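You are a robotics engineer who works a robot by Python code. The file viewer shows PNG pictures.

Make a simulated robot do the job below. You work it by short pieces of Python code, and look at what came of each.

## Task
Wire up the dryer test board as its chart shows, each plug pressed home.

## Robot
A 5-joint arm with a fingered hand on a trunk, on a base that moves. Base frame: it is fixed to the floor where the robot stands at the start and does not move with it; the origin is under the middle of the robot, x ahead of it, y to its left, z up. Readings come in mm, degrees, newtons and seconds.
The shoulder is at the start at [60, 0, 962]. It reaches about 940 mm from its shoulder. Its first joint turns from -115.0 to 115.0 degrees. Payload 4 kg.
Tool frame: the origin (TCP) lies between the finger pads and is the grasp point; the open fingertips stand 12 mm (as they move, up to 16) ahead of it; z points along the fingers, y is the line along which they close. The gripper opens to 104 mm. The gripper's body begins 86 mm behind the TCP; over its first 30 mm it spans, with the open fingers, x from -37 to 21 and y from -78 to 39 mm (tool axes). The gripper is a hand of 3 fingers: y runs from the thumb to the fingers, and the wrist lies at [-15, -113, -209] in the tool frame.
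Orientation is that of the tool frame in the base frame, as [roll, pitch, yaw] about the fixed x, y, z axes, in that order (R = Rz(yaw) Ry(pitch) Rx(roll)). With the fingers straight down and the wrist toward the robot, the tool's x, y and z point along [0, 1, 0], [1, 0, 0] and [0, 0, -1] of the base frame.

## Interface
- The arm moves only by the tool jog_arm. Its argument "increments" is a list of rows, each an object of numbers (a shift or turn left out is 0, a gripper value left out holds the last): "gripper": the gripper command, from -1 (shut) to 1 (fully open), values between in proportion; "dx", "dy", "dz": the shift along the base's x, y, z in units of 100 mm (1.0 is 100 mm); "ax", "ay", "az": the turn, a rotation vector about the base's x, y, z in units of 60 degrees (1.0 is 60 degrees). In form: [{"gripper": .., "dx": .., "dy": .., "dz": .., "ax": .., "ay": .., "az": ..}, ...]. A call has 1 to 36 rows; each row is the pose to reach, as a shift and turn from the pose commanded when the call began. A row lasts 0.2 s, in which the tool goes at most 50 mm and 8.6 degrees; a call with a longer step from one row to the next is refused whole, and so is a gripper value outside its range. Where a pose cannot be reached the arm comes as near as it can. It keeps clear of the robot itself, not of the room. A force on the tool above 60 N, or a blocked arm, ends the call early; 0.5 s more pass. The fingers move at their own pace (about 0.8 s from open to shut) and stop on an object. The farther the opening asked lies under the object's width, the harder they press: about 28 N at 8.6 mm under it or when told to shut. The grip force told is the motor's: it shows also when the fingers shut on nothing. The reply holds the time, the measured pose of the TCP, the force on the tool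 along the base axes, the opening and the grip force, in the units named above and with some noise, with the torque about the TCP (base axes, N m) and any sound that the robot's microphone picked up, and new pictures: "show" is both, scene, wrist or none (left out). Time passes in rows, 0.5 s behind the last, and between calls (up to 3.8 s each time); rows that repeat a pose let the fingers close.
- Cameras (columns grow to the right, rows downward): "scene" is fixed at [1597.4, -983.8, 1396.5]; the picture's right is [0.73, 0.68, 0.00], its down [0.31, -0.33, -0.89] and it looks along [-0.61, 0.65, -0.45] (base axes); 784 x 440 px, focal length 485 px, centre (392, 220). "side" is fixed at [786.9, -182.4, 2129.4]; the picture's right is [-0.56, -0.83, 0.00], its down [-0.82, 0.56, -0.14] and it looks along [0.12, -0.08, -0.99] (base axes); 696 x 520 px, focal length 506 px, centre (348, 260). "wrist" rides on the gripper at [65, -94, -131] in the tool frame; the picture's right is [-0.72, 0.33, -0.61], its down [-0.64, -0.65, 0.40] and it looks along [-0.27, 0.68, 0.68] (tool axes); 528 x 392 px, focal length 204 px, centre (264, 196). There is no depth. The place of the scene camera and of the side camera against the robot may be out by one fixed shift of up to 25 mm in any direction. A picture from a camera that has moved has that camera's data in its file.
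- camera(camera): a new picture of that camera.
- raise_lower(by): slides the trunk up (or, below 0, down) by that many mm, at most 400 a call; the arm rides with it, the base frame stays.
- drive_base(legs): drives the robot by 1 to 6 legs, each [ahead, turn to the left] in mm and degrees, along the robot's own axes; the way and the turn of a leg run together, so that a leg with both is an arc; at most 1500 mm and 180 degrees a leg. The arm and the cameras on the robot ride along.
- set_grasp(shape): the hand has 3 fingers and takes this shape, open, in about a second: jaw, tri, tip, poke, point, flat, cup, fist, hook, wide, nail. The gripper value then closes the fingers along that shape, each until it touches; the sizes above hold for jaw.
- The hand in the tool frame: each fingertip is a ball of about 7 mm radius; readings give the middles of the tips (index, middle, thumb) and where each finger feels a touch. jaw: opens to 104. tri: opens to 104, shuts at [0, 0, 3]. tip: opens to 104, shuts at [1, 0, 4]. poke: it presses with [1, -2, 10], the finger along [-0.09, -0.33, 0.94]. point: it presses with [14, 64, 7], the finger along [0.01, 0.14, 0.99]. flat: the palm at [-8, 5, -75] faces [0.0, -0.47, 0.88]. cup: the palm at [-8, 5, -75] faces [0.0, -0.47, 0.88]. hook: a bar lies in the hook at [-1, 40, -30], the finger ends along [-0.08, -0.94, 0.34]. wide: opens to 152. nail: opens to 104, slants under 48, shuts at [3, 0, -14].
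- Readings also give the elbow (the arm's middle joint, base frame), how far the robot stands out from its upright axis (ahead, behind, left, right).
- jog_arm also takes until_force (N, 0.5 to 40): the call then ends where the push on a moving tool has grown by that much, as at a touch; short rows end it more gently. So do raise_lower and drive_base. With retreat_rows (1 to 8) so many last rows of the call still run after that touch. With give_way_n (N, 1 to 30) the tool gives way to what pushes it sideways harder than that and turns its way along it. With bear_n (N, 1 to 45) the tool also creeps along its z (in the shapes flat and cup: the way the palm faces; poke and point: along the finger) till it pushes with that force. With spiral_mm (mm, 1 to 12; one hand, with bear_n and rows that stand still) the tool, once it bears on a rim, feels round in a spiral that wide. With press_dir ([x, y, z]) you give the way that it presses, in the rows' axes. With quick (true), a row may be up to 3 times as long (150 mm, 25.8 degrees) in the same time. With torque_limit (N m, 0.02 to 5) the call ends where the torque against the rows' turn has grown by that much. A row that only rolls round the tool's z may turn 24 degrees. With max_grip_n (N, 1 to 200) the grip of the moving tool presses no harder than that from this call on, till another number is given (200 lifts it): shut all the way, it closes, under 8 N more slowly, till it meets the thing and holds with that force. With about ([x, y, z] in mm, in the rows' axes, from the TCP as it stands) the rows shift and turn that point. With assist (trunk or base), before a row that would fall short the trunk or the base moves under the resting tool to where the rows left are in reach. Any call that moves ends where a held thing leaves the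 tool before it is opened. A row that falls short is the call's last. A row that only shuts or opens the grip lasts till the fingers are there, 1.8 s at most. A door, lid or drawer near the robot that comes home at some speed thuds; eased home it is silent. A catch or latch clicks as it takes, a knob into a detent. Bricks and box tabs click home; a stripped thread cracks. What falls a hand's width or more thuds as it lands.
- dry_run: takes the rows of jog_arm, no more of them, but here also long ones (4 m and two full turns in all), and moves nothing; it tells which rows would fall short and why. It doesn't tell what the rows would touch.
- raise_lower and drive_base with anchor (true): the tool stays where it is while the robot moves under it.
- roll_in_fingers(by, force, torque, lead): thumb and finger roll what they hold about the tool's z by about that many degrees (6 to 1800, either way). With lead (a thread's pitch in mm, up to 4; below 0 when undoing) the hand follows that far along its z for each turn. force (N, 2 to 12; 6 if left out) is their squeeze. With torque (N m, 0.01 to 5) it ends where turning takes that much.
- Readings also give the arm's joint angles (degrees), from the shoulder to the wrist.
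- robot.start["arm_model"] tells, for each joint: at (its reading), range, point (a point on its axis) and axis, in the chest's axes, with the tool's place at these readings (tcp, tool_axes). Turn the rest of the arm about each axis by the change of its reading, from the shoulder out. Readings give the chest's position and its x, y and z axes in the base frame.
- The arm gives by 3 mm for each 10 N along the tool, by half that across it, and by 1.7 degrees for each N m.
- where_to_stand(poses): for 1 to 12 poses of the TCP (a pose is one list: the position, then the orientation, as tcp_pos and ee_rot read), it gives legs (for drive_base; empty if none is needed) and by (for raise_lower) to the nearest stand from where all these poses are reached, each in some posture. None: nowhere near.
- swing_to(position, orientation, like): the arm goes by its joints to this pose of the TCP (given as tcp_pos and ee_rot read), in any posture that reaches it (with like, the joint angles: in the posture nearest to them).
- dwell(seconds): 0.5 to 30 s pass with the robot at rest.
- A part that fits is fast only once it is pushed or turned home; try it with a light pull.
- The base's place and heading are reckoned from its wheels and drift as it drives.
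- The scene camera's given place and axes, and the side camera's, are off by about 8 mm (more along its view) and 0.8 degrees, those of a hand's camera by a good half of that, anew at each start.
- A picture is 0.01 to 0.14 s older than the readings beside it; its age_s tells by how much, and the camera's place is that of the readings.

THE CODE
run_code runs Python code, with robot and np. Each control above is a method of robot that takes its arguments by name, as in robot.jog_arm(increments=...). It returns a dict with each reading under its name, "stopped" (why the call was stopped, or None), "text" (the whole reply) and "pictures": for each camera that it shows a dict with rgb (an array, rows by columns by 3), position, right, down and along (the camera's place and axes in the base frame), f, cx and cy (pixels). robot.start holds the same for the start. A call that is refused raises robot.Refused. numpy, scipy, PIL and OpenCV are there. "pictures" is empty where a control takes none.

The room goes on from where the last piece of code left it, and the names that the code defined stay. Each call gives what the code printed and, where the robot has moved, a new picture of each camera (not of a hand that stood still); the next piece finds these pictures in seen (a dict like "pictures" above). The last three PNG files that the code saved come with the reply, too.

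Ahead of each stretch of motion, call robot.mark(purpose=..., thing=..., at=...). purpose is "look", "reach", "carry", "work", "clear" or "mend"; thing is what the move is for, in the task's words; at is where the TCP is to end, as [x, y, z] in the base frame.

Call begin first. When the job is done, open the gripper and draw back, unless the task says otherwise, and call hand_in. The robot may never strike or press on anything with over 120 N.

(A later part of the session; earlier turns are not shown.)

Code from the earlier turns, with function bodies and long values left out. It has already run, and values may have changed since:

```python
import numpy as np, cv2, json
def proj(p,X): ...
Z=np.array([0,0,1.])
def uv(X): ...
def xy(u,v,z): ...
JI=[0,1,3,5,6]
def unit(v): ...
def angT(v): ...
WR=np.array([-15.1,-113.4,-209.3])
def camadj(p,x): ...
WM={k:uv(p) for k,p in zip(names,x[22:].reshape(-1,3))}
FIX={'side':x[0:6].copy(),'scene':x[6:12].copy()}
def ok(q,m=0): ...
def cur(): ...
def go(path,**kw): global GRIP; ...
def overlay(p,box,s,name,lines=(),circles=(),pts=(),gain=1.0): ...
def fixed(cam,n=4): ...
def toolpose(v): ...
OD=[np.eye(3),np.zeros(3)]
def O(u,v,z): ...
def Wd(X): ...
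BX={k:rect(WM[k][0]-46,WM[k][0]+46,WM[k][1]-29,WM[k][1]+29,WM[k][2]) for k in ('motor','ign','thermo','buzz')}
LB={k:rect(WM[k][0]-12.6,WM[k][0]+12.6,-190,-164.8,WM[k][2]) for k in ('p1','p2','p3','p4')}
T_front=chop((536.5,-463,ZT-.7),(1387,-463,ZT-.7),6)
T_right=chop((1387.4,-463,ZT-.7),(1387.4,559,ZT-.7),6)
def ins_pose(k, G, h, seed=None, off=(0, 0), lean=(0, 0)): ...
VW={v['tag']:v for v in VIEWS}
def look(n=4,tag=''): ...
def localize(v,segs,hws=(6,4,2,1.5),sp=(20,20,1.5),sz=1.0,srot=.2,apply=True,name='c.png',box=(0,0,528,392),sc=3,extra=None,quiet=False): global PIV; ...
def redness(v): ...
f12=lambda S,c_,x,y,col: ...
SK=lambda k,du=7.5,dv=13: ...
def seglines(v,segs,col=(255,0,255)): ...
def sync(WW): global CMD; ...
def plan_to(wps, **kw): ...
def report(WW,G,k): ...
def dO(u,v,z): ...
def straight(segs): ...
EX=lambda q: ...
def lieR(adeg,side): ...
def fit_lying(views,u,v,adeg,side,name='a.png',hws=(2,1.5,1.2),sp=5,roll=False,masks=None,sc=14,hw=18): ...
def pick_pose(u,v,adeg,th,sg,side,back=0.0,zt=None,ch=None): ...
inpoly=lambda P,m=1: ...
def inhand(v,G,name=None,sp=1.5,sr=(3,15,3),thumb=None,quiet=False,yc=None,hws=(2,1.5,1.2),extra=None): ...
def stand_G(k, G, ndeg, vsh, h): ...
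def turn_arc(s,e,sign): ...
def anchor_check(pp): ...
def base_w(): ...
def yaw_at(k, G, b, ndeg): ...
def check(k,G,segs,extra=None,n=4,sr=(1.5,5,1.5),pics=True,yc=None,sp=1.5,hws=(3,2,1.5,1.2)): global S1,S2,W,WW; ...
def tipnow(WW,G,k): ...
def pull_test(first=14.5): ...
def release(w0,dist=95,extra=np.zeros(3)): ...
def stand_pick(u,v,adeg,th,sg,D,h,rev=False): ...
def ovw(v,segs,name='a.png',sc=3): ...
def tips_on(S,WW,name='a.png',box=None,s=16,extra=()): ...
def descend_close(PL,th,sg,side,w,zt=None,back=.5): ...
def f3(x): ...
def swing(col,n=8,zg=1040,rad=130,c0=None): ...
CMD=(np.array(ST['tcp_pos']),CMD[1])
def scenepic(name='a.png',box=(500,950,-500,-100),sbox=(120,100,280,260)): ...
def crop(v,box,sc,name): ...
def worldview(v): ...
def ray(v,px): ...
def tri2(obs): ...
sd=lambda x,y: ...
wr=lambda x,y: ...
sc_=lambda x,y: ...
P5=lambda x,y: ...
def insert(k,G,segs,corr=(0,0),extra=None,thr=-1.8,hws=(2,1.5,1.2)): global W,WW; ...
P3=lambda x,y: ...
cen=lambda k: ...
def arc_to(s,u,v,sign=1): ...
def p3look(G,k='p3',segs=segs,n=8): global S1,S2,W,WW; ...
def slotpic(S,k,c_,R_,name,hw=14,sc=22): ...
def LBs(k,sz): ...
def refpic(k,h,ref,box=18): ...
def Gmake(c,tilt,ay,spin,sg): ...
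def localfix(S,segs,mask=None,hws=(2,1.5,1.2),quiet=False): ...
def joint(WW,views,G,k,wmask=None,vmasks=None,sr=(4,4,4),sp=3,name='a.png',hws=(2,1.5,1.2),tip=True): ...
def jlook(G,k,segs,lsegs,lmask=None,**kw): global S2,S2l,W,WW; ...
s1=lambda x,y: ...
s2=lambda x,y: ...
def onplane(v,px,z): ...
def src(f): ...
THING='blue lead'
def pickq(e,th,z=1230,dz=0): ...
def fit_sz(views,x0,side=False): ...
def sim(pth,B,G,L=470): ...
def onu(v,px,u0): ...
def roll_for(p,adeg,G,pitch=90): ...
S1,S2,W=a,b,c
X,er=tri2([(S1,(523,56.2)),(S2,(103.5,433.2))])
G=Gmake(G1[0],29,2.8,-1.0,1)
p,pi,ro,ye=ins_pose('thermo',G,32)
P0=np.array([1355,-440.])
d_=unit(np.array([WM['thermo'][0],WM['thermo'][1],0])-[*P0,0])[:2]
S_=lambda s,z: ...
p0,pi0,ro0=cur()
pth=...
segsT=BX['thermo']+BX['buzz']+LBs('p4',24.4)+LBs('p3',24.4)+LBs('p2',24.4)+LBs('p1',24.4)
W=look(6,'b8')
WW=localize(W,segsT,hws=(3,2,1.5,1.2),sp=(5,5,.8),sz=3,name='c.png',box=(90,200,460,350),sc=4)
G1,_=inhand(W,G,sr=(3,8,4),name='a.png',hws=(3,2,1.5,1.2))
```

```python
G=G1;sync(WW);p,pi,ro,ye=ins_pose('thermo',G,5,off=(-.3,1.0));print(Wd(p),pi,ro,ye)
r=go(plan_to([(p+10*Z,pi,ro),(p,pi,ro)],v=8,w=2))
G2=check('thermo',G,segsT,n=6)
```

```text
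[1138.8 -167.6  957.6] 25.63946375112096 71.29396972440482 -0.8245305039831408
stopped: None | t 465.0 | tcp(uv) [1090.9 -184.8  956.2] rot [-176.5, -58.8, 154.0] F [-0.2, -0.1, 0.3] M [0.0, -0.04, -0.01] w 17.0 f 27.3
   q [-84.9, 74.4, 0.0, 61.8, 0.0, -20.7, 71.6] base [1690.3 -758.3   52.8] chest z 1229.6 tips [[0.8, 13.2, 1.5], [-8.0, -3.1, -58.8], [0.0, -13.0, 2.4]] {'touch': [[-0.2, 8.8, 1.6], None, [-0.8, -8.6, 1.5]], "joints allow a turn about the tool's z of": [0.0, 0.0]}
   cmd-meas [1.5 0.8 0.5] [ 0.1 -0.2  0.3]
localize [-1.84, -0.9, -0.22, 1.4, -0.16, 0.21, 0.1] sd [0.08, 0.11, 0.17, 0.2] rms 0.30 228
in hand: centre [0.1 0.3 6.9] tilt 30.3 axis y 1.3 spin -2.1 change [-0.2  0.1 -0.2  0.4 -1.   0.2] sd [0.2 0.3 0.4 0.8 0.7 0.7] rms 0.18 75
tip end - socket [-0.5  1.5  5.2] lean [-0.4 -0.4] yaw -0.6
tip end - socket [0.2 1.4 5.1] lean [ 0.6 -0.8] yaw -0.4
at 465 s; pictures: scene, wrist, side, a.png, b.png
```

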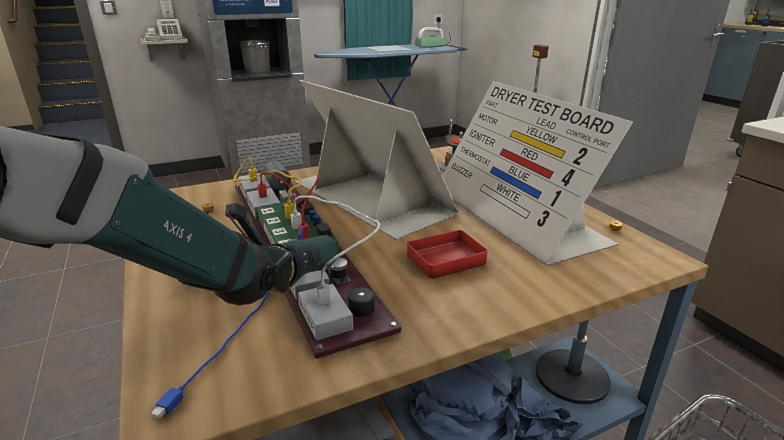

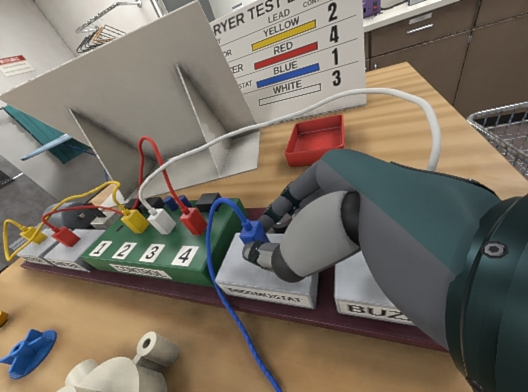

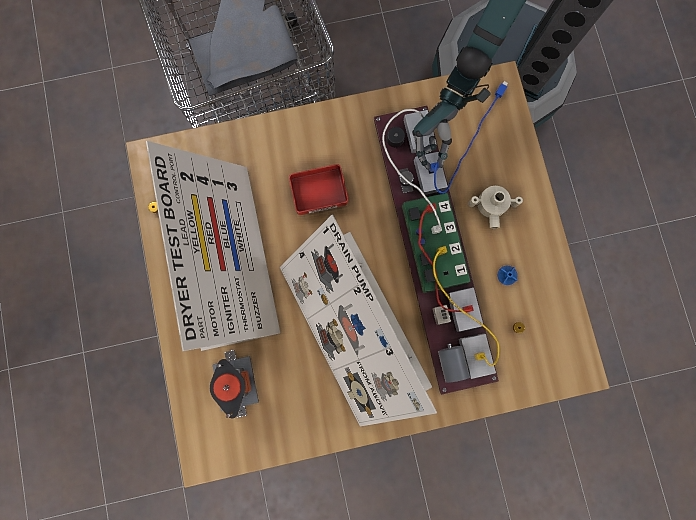

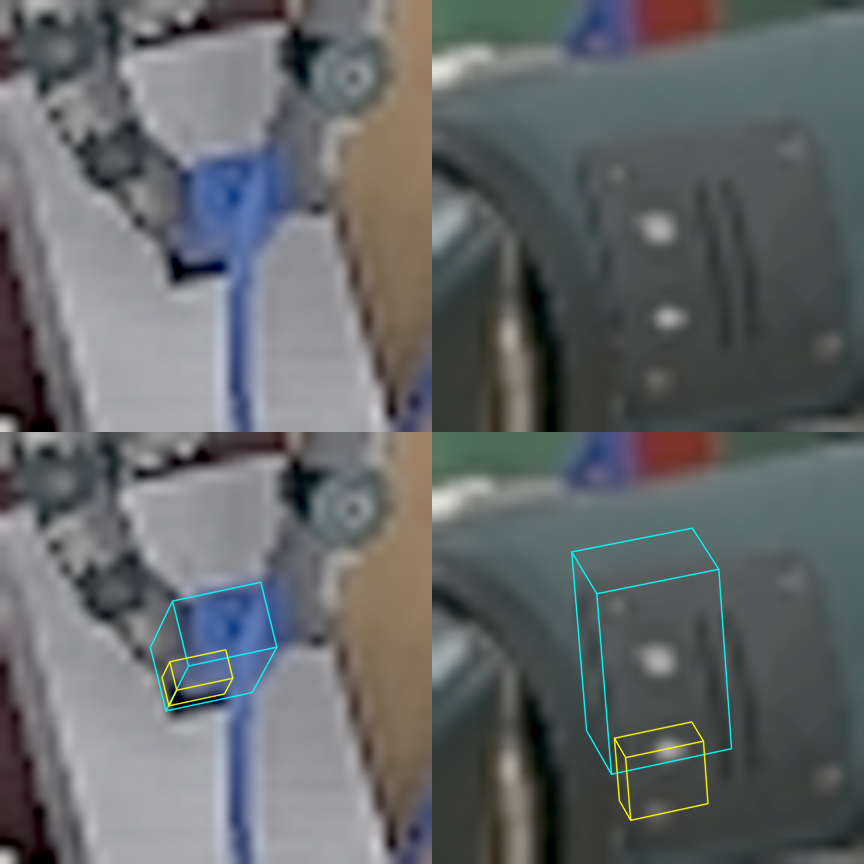

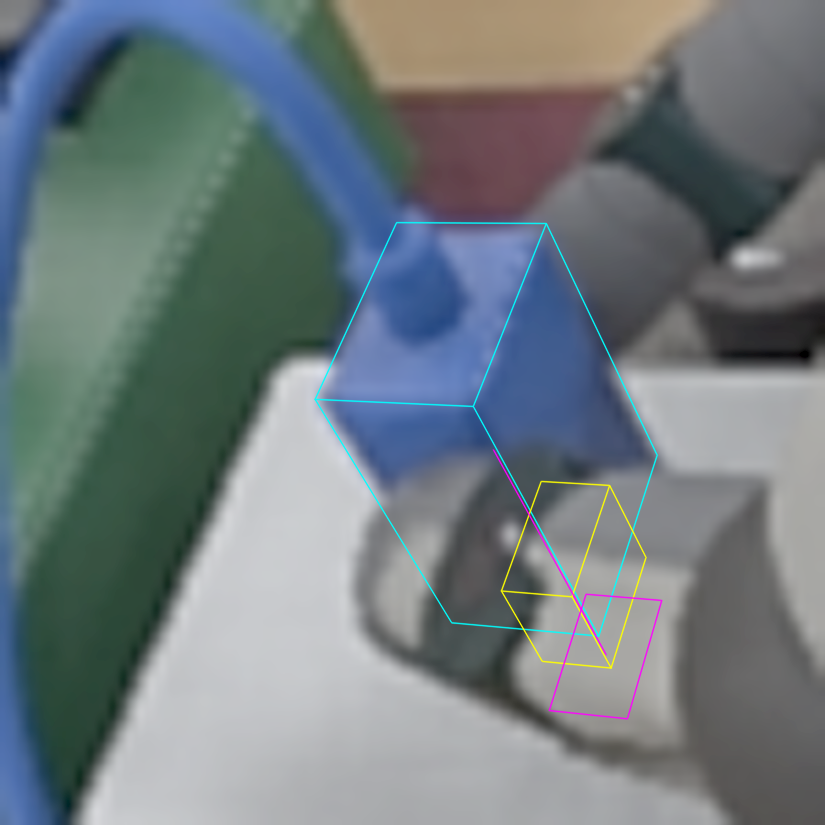

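```python
S1=fixed('side',10)
hm=inpoly(np.array([(412,110),(445,85),(470,100),(452,130),(452,172),(428,172),(415,150)],np.float32),0)
S1l=localfix(S1,BX['thermo']+LBs('p4',24.4)+LBs('p3',24.4),mask=lambda q,X:hm(q))
c_,R_=report(WW,G2,'thermo');slotpic(S1l,'thermo',c_,R_,'a.png',hw=14,sc=26)
overlay(S1l,(405,140,465,235),9,'b.png',seglines(S1l,BX['thermo']+LBs('p4',24.4)+LBs('p3',24.4)))
G3=joint(WW,[S1l],G2,'thermo',name='c.png',tip=False)
```

```text
local shift [-0.  0.] rms 0.16 155
tip end - socket [0.2 1.4 5.1] lean [ 0.6 -0.8] yaw -0.4
joint [-0.3  0.7 -0.7  0.4  1.3 -1.6  0.2] sd [0.1 0.2 0.3 0.9 0.5 1.1 0.1] rms 0.26 95 | centre [-0.2  0.8  7.7] tilt 31.8
tip end - socket [-1.   1.9  4.4] lean [-0.8 -0.9] yaw -2.0
at 465 s; pictures: a.png, b.png, c.png
```

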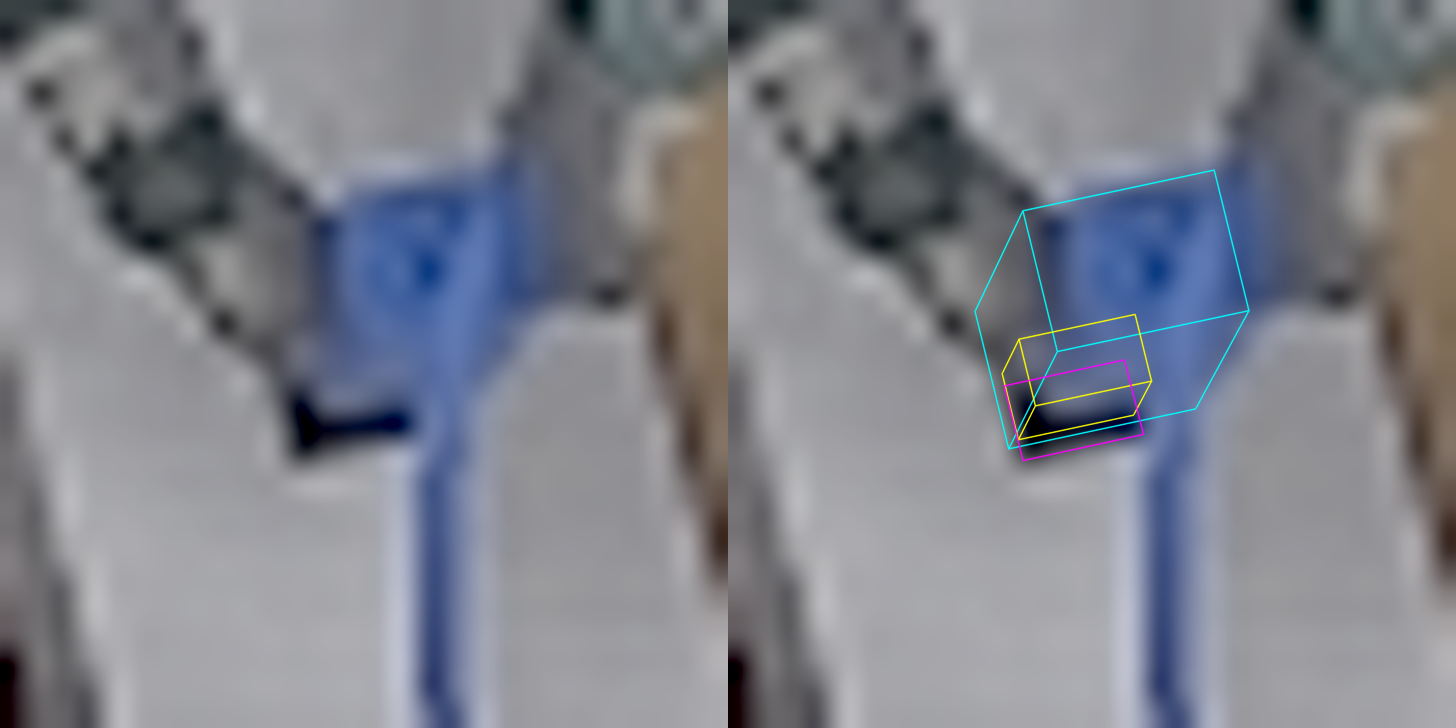

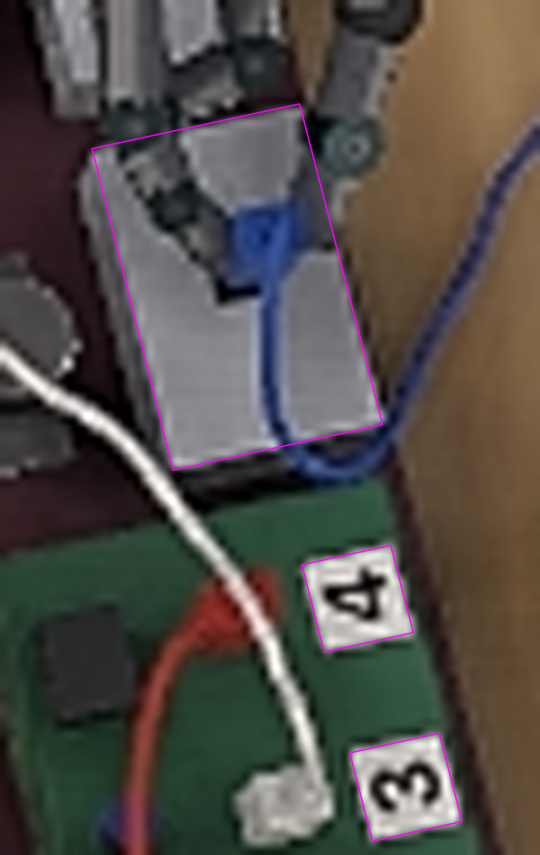

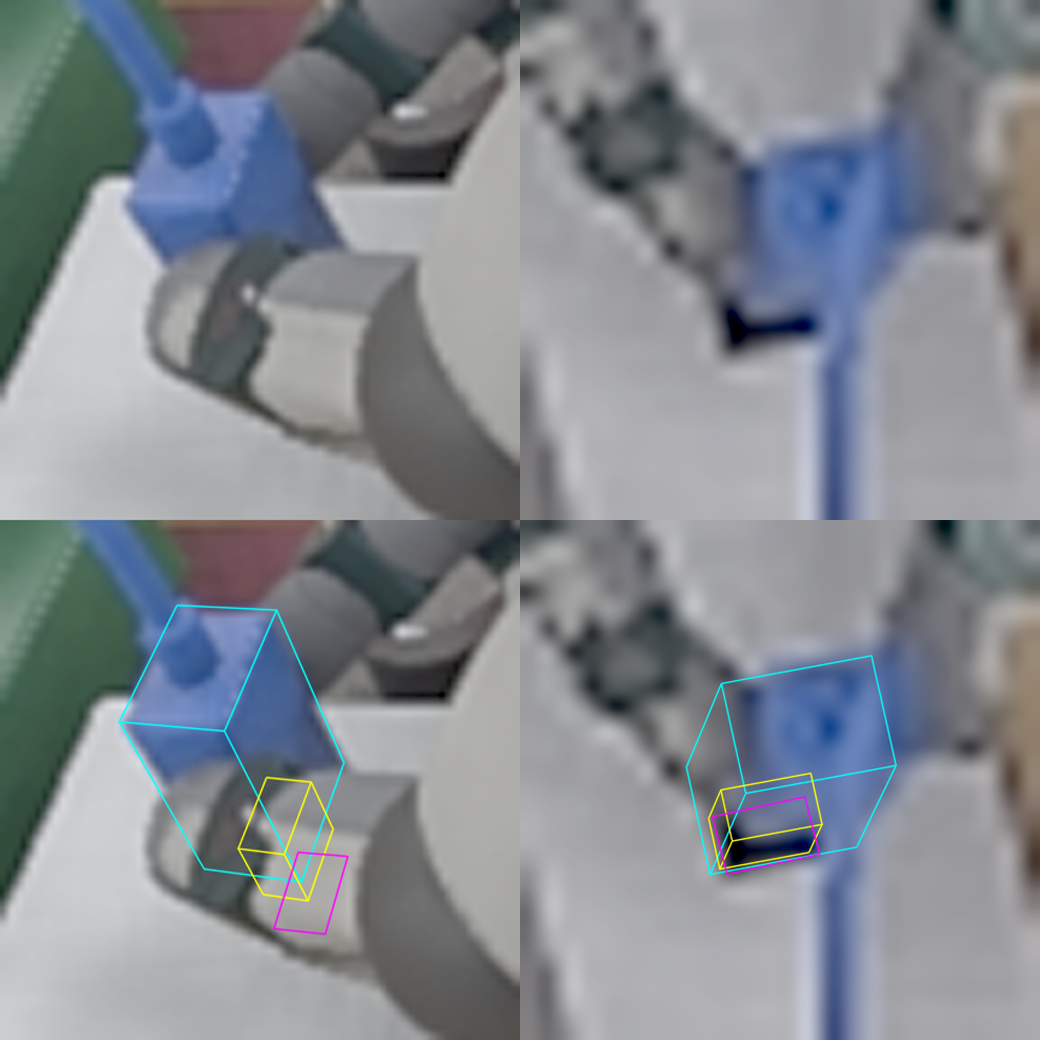

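```python
G=G2
r,G4=insert('thermo',G,segsT,corr=(-.8,.8))
W=look(3,'in2');WW=localize(W,segsT,hws=(3,2,1.5,1.2),sp=(3,3,.3),name=None,sz=3);G5,_=inhand(W,G4,sr=(1.5,5,1.5),yc=G[0][1],name='a.png');report(WW,G5,'thermo')
```

```text
stopped: stopped in row 10: the force on the tool changed by as much as was asked; the commanded pose now lies on the row's line, as far along as the tool got | t 467.4 | tcp(uv) [1091.2 -183.5  952. ] rot [-176.5, -59.0, 154.0] F [-0.4, 0.3, 2.2] M [-0.01, 0.01, 0.02] w 17.4 f 27.8
   q [-84.9, 75.5, 0.0, 60.5, 0.0, -20.5, 71.6] base [1690.7 -758.6   52.8] chest z 1229.5 tips [[0.8, 13.2, 1.5], [-8.0, -3.1, -58.8], [1.6, -13.3, 1.5]] {'touch': [[1.5, 8.4, 1.5], None, [0.8, -9.1, 2.0]], "joints allow a turn about the tool's z of": [0.0, 0.0], 'stopped in row 10': "the force on the tool changed by as much as was asked; the commanded pose now lies on the row's line, as far along as the tool got"}
   cmd-meas [  0.4   0.3 -11.4] [ 0.1 -0.4  0.3]
localize [1.65, -0.08, 0.08, 1.62, -0.13, 0.18, -0.04] sd [0.08, 0.11, 0.17, 0.19] rms 0.30 225
tip [-1.2  2.   0.5]
NOT IN
localize [0.08, -0.96, -0.09, 1.63, -0.13, 0.17, 0.04] sd [0.08, 0.1, 0.17, 0.19] rms 0.29 226
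in hand: centre [0.4 0.4 6.9] tilt 30.6 axis y 1.6 spin -0.7 change [ 0.   0.   0.  -0.3  0.1  0.1] sd [0.2 0.3 0.4 0.8 0.7 0.7] rms 0.19 75
tip end - socket [-1.3  3.   0.5] lean [ 0.2 -0.5] yaw -1.8
at 467 s; pictures: scene, wrist, side, a.png
```

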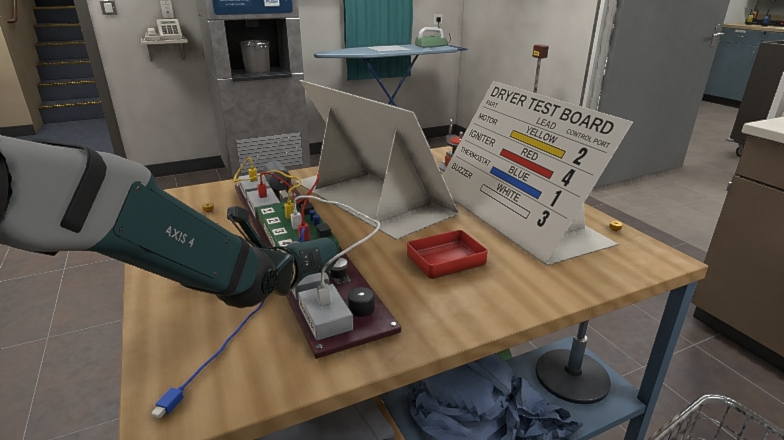

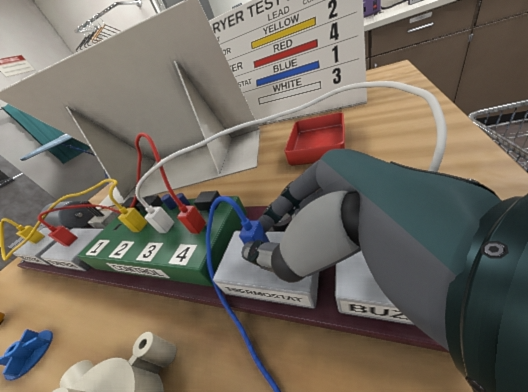

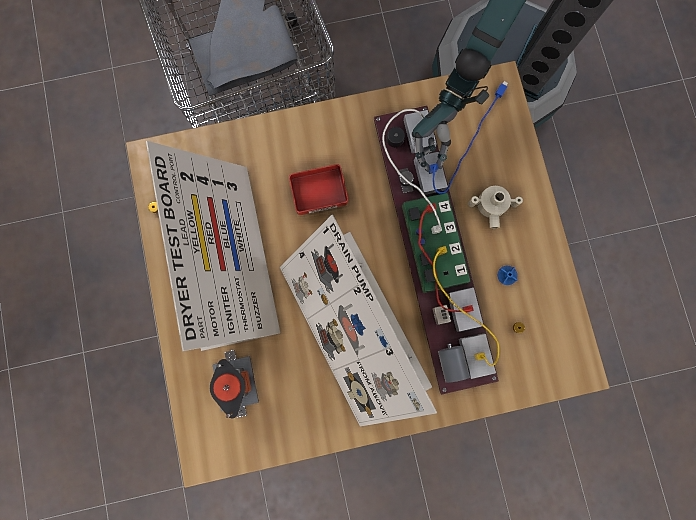

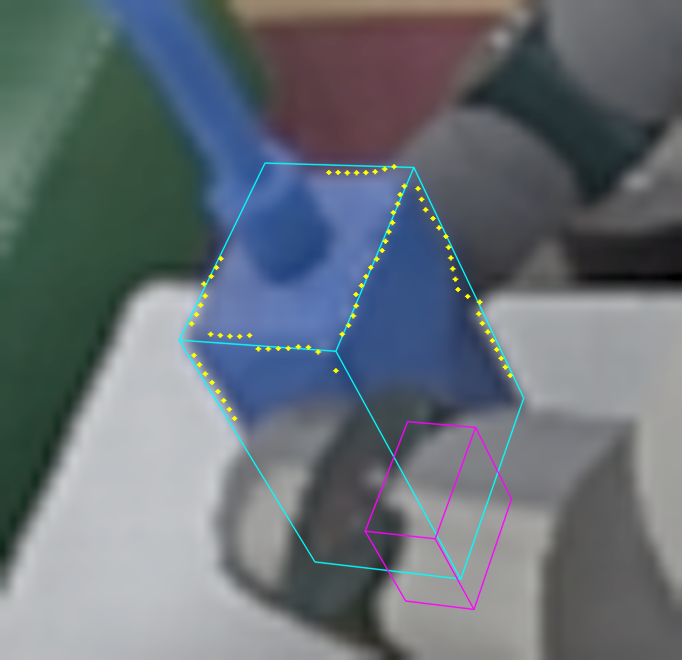

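```python
S1=fixed('side',12);W=look(8,'rim')
S1l=localfix(S1,BX['thermo']+LBs('p4',24.4)+LBs('p3',24.4),mask=lambda q,X:hm(q))
print([np.round(s_,1).tolist() for s_ in BX['thermo']])
def front(s_): return abs(s_[0][1]-s_[1][1])<1 and s_[0][1]<-180
segsT2=[s_ for s_ in BX['thermo']+BX['buzz'] if not front(s_)]+LBs('p4',24.4)+LBs('p3',24.4)+LBs('p2',24.4)+LBs('p1',24.4)
pm=inpoly(np.array([(236,215),(275,215),(275,260),(240,260)],np.float32))
WW=localize(W,segsT2,hws=(2,1.5,1.2),sp=(3,3,.3),name='c.png',sz=3,box=(160,200,400,330),sc=6,extra=pm)
G5,_=inhand(W,G4,sr=(1.5,5,1.5),yc=G[0][1]);c_,R_=report(WW,G5,'thermo')
slotpic(S1l,'thermo',c_,R_,'a.png',hw=14,sc=26)
```

```text
local shift [-0.  0.] rms 0.19 153
[[[1086.9, -197.2, 923.8], [1178.9, -197.2, 923.8]], [[1178.9, -197.2, 923.8], [1178.9, -139.2, 923.8]], [[1178.9, -139.2, 923.8], [1086.9, -139.2, 923.8]], [[1086.9, -139.2, 923.8], [1086.9, -197.2, 923.8]]]
localize [-0.39, 3.05, 0.53, 1.98, 0.04, 0.05, -0.24] sd [0.09, 0.24, 0.17, 0.2] rms 0.18 175
in hand: centre [0.4 0.4 7. ] tilt 30.7 axis y 1.6 spin -0.7 change [ 0.   0.1  0.1 -0.3  0.1  0.2] sd [0.2 0.3 0.4 0.8 0.7 0.7] rms 0.20 75
tip end - socket [-1.   0.1  0.8] lean [ 0.3 -0.3] yaw -2.6
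at 467 s; pictures: c.png, a.png
```

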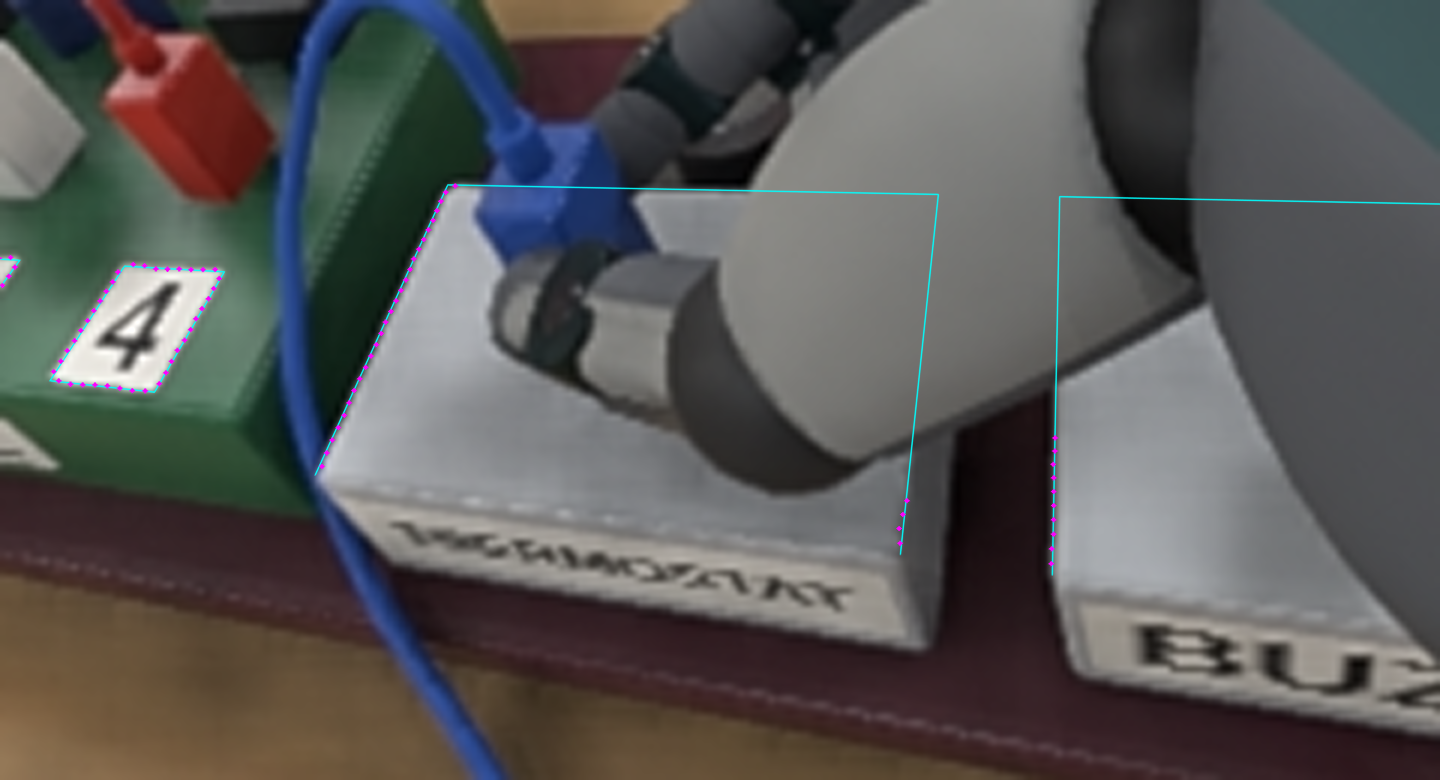

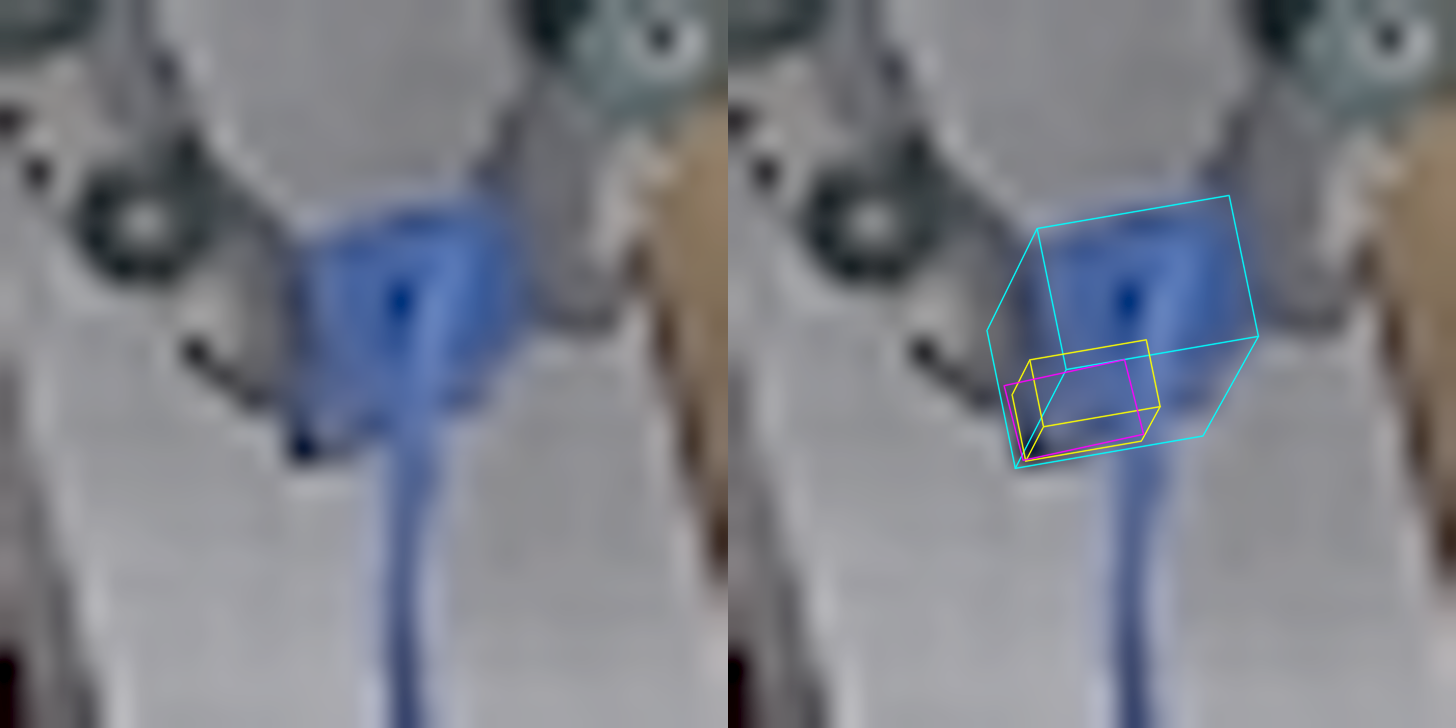

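```python
robot.mark(purpose='mend',thing=THING,at=[float(k) for k in CMD[0]+dO(.8,-.6,2.5)])
Wprev,S1prev=W,S1l;t_prev=tipnow(WW,G5,'thermo')
r=go(straight([(dO(.2,-.1,1.8),2),(dO(.8,-.6,2.5),2)]))
S1=fixed('side',12);W=look(8,'rim2')
S1l=localfix(S1,BX['thermo']+LBs('p4',24.4)+LBs('p3',24.4),mask=lambda q,X:hm(q))
WW=localize(W,segsT2,hws=(2,1.5,1.2),sp=(3,3,.3),name=None,sz=3,extra=pm)
G6,_=inhand(W,G5,sr=(1.5,5,1.5),yc=G[0][1]);c_,R_=report(WW,G6,'thermo');print('moved',tipnow(WW,G6,'thermo')-t_prev)
slotpic(S1l,'thermo',c_,R_,'a.png',hw=14,sc=26)
```

```text
stopped: None | t 468.4 | tcp(uv) [1092.3 -183.5  952.7] rot [-176.4, -58.8, 154.2] F [0.1, 0.1, -0.7] M [-0.02, -0.01, -0.02] w 17.4 f 28.3
   q [-84.9, 74.9, 0.0, 61.4, 0.0, -20.8, 71.6] base [1690.3 -758.3   52.8] chest z 1229.6 tips [[0.8, 13.2, 1.5], [-8.0, -3.1, -58.8], [0.3, -13.0, 1.5]] {'touch': [[0.2, 8.8, 2.2], None, [0.0, -8.7, 1.9]], "joints allow a turn about the tool's z of": [0.0, 0.0]}
   cmd-meas [-0.3 -0.6  1.8] [ 0.1  0.2 -0.3]
local shift [-0.  0.] rms 0.18 156
localize [0.88, 0.82, 0.12, 0.47, 0.01, 0.07, -0.05] sd [0.09, 0.24, 0.17, 0.2] rms 0.18 174
in hand: centre [0.  0.3 6.9] tilt 30.3 axis y 1.6 spin -1.8 change [-0.4 -0.1 -0.1  1.  -0.3 -0.6] sd [0.2 0.3 0.4 0.8 0.6 0.7] rms 0.18 74
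tip end - socket [ 0.3 -1.1  2.3] lean [ 0.7 -0.3] yaw -1.5
moved [ 1.3 -1.2  1.5]
at 468 s; pictures: scene, wrist, side, a.png
```

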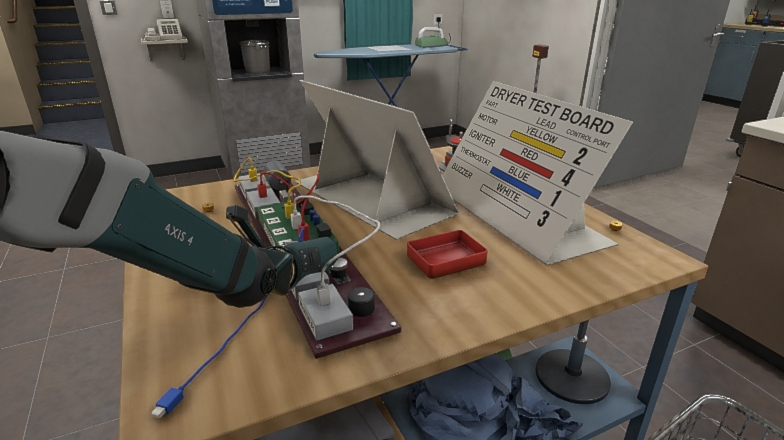

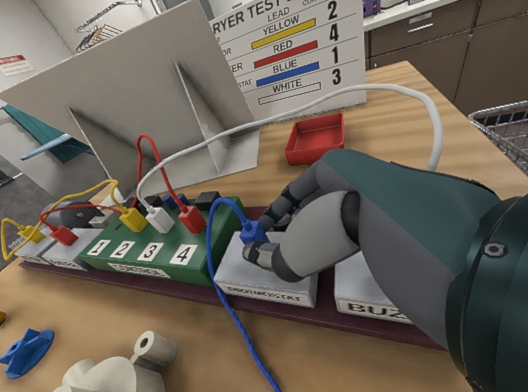

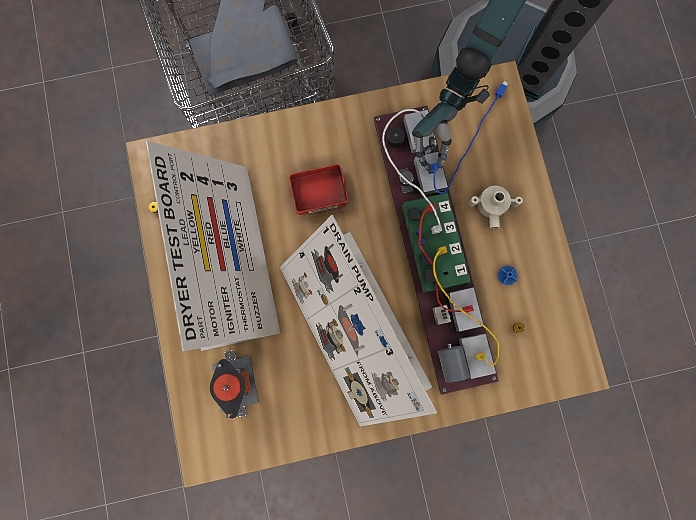

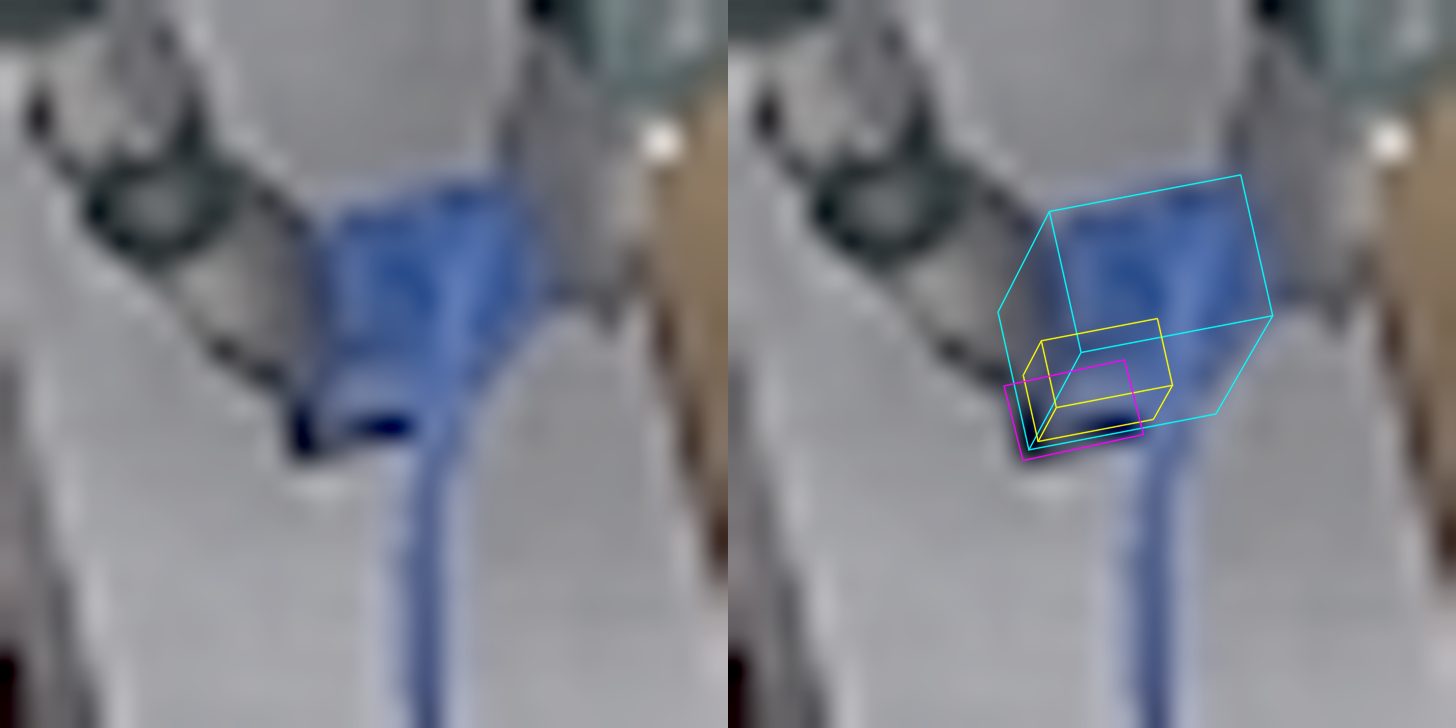

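```python
from scipy.ndimage import map_coordinates
def prof(S,k,axis,rng,other,ch):
    out=[]
    for t in rng:
        P=np.array([xy(WM[k][0]+(t if axis==0 else o),WM[k][1]+(o if axis==0 else t),WM[k][2]) for o in other]);q=proj(S,P)
        out.append(map_coordinates(S['rgb'][:,:,ch].astype(float),[q[:,1],q[:,0]],order=1).mean())
    return np.array(out)
rng=np.arange(-11,8.1,1.)
print(rng)
for nm,S in (('rim',S1prev),('now',S1l)):
    for ch in (2,0): print(nm,ch,prof(S,'thermo',0,rng,np.arange(-2.5,4.1,.5),ch).round())
print('p1 slot');
for ch in (2,1): print(prof(S1l,'p1',0,np.arange(-11,11.1,1),np.arange(-2.5,2.6,.5),ch).round())
S0=camadj(VW['side0'],FIX['side']) if 'side0' in VW else None
S0=camadj(dict(robot.start['pictures']['side']),FIX['side']);S0l=localfix(S0,BX['thermo']+LBs('p4',24.4)+LBs('p3',24.4))
print('empty u',prof(S0l,'thermo',0,np.arange(-11,11.1,1),np.arange(-2.5,2.6,.5),2).round())
print('empty v',prof(S0l,'thermo',1,np.arange(-12,12.1,1),np.arange(-1.5,1.6,.5),2).round())
print('now v',prof(S1l,'thermo',1,np.arange(-12,12.1,1),np.arange(-3,0.1,.5),2).round())
print('rim v',prof(S1prev,'thermo',1,np.arange(-12,12.1,1),np.arange(-3,0.1,.5),2).round())
o,d=ray(S1l,proj(S1l,xy(*WM['thermo'])));print(uv(d)/-d[2])
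```

```text
[-11. -10.  -9.  -8.  -7.  -6.  -5.  -4.  -3.  -2.  -1.   0.   1.   2.
   3.   4.   5.   6.   7.   8.]
rim 2 [131. 131. 131. 131. 132. 134. 132. 120. 105.  95.  94. 100. 105. 109.
 109. 108. 106. 104. 101.  98.]
rim 0 [ 94.  95.  96.  97.  99. 101. 100.  86.  68.  55.  48.  50.  51.  51.
  49.  46.  45.  43.  41.  39.]
now 2 [137. 135. 133. 133. 135. 138. 135. 121.  98.  73.  57.  66.  86. 100.
  99.  96.  90.  83.  78.  79.]
now 0 [112. 112. 112. 114. 117. 121. 118. 102.  77.  48.  28.  32.  46.  56.
  54.  50.  45.  40.  36.  38.]
p1 slot
[58. 58. 58. 59. 60. 62. 68. 71. 54. 32. 16. 11. 11. 10. 10. 28. 55. 71.
 69. 64. 61. 59. 58.]
[81. 81. 80. 80. 80. 81. 84. 85. 65. 39. 21. 14. 12. 12. 12. 32. 61. 80.
 81. 79. 77. 78. 78.]
local shift [-0.  0.] rms 0.14 197
empty u [163. 164. 164. 164. 168. 172. 170. 157. 130.  81.  33.  11.   8.   7.
  13.  22.  52. 108. 161. 176. 172. 168. 165.]
empty v [164. 165. 167. 169. 172. 172. 139.  83.  34.  22.  16.  18.  21.  24.
  23.  22.  23.  26.  36.  90. 149. 174. 172. 169. 166.]
now v [124. 128. 128. 126. 127. 131. 125. 103.  82.  76.  70.  70.  75.  77.
  74.  70.  60.  50.  45.  73. 104. 120. 120. 119. 119.]
rim v [112. 114. 117. 123. 130. 135. 134. 130. 126. 117. 109. 107. 102.  96.
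  92.  88.  78.  63.  53.  77. 107. 122. 121. 120. 121.]
[ 0.3 -0.2 -1. ]
at 468 s; pictures: none, as the robot has not moved
```

```python
def cross(rng,y):
    g=np.abs(np.gradient(y));i=np.argmax(g);lo=max(i-3,0);hi=i+4;return (rng[lo:hi]*g[lo:hi]**2).sum()/(g[lo:hi]**2).sum()
for nm,S in (('start',S0l),('start raw',S0),('now',S1l)):
    out=[]
    for ax,c,oth in ((0,-46,np.arange(-20,20.,1)),(0,46,np.arange(-20,20.,1)),(1,-29,np.arange(-40,-15.,1)),(1,29,np.arange(-40,-15.,1))):
        rg=np.arange(c-4,c+4.1,.5);y=prof(S,'thermo',ax,rg,oth,2);out.append(round(cross(rg,y),2));
    print(nm,out,S['cx'],S['cy'])
for k in WM:
    o=[]
    for ax,hw,oth in ((0,3.7,np.arange(-2.5,2.6,.5)),(1,5.8,np.arange(-1.5,1.6,.5))):
        e2=[]
        for sgn in (-1,1):
            rg=np.arange(sgn*hw-3.5,sgn*hw+3.6,.5);e2.append(cross(rg,prof(S0l,k,ax,rg,oth,1)))
        o+=[np.mean(e2),e2[1]-e2[0]]
    print(k,np.round(o,2).tolist())
for k in LB:
    c=cen(k)-WM[k];o=[]
    for ax in (0,1):
        e2=[]
        for sgn in (-1,1):
            rg=c[ax]+np.arange(sgn*12.2-3,sgn*12.2+3.1,.5);e2.append(cross(rg,prof(S0l,k,ax,rg,c[1-ax]+np.arange(-9,9.1,1),0))-c[ax])
        o+=[np.mean(e2),e2[1]-e2[0]]
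    print('label',k,np.round(o,2).tolist())
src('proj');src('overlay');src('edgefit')
```

```text
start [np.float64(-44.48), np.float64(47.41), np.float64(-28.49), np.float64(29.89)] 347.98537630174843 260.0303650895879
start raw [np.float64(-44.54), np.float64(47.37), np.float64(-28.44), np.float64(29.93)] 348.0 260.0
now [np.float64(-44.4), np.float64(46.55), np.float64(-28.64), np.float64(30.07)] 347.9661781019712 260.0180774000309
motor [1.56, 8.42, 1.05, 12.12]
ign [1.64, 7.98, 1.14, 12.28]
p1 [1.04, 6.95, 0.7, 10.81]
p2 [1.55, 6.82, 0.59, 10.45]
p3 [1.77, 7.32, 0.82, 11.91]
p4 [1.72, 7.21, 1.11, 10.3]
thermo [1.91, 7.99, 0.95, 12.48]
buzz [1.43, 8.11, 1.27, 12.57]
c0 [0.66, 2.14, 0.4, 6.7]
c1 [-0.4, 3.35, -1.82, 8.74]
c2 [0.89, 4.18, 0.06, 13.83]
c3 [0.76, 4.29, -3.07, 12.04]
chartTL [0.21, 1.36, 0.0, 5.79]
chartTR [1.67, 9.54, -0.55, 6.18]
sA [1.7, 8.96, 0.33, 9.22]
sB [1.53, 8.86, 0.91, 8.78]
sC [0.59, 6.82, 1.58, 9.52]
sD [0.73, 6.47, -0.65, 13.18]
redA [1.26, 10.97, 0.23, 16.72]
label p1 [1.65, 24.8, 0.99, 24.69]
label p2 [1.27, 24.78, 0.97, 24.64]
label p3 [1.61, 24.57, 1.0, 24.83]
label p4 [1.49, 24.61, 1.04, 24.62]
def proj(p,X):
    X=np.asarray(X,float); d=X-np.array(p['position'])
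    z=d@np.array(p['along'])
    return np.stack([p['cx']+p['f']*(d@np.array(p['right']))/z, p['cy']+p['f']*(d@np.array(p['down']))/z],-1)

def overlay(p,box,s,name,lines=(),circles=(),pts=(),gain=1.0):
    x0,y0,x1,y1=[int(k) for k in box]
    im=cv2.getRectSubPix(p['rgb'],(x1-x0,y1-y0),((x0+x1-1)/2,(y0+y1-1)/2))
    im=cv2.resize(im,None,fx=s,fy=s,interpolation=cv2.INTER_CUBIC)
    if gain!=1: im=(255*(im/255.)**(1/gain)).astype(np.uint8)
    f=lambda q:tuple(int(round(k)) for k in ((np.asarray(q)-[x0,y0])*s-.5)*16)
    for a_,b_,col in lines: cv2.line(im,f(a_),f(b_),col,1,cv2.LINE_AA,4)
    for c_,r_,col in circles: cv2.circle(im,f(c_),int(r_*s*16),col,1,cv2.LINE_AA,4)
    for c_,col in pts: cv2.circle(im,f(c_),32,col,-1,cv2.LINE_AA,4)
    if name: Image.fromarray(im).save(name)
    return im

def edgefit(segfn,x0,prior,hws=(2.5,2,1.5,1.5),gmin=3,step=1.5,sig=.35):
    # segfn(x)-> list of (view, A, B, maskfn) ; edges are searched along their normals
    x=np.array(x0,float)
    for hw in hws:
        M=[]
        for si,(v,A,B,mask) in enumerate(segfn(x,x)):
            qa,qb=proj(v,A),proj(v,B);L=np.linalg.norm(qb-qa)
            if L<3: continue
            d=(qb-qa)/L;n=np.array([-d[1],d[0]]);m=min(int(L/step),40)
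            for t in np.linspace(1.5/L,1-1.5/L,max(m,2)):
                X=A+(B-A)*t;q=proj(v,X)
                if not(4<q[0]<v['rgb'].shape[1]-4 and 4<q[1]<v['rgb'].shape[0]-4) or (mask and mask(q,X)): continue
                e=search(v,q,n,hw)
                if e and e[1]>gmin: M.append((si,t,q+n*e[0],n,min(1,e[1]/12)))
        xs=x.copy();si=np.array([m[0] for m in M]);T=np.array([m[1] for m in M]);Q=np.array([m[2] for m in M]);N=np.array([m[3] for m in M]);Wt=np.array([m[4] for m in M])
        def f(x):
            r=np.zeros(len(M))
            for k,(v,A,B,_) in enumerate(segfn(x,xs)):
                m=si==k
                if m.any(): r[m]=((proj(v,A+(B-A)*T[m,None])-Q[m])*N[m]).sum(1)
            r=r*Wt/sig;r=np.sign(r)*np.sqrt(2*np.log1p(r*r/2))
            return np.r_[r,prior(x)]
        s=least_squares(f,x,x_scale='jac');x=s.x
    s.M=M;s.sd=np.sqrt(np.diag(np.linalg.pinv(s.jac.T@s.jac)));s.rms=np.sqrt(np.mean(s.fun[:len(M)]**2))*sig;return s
at 468 s; pictures: none, as the robot has not moved
```

```python
def lookT(Gp):
    global W,WW,S1,S1l
    S1=fixed('side',10);W=look(8,'rim3');S1l=localfix(S1,BX['thermo']+LBs('p4',24.4)+LBs('p3',24.4),mask=lambda q,X:hm(q),quiet=True)
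    WW=localize(W,segsT2,hws=(2,1.5,1.2),sp=(3,3,.3),name=None,sz=3,extra=pm)
    Gn,_=inhand(W,Gp,sr=(1.5,5,1.5),yc=G[0][1]);c_,R_=report(WW,Gn,'thermo');slotpic(S1l,'thermo',c_,R_,'a.png',hw=14,sc=26)
    print(prof(S1l,'thermo',0,rng,np.arange(-2.5,4.1,.5),2).round());return Gn
robot.mark(purpose='work',thing=THING,at=[float(k) for k in CMD[0]+dO(-.5,.7,-13)])
r=go(straight([(dO(-.45,.65,-1.0),2)]))
G7=lookT(G6)
```

```text
stopped: None | t 468.8 | tcp(uv) [1092.4 -184.2  951.7] rot [-176.4, -58.8, 154.2] F [1.1, -0.7, 0.9] M [-0.02, -0.04, 0.01] w 17.4 f 28.2
   q [-84.9, 75.1, 0.0, 61.1, 0.0, -20.7, 71.6] base [1690.4 -758.3   52.8] chest z 1229.6 tips [[0.8, 13.2, 1.5], [-8.0, -3.1, -58.8], [0.3, -13.0, 1.5]] {'touch': [[1.0, 8.4, 2.1], None, [-0.3, -9.0, 2.0]], "joints allow a turn about the tool's z of": [0.0, 0.0]}
   cmd-meas [-0.9  0.8  1.8] [ 0.1  0.2 -0.3]
localize [0.32, -0.48, 0.08, 0.68, 0.06, 0.04, -0.04] sd [0.09, 0.24, 0.17, 0.2] rms 0.17 173
in hand: centre [-0.   0.3  6.9] tilt 30.1 axis y 1.4 spin -2.4 change [-0.1 -0.  -0.   0.6 -0.3 -0.1] sd [0.2 0.3 0.4 0.8 0.6 0.6] rms 0.16 74
tip end - socket [ 0.3 -1.3  1.1] lean [ 1.  -0.5] yaw -1.0
[135. 135. 134. 134. 133. 133. 132. 118.  98.  79.  70.  79.  93. 101.
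 101. 100.  98.  94.  90.  86.]
at 469 s; pictures: scene, wrist, side, a.png
```

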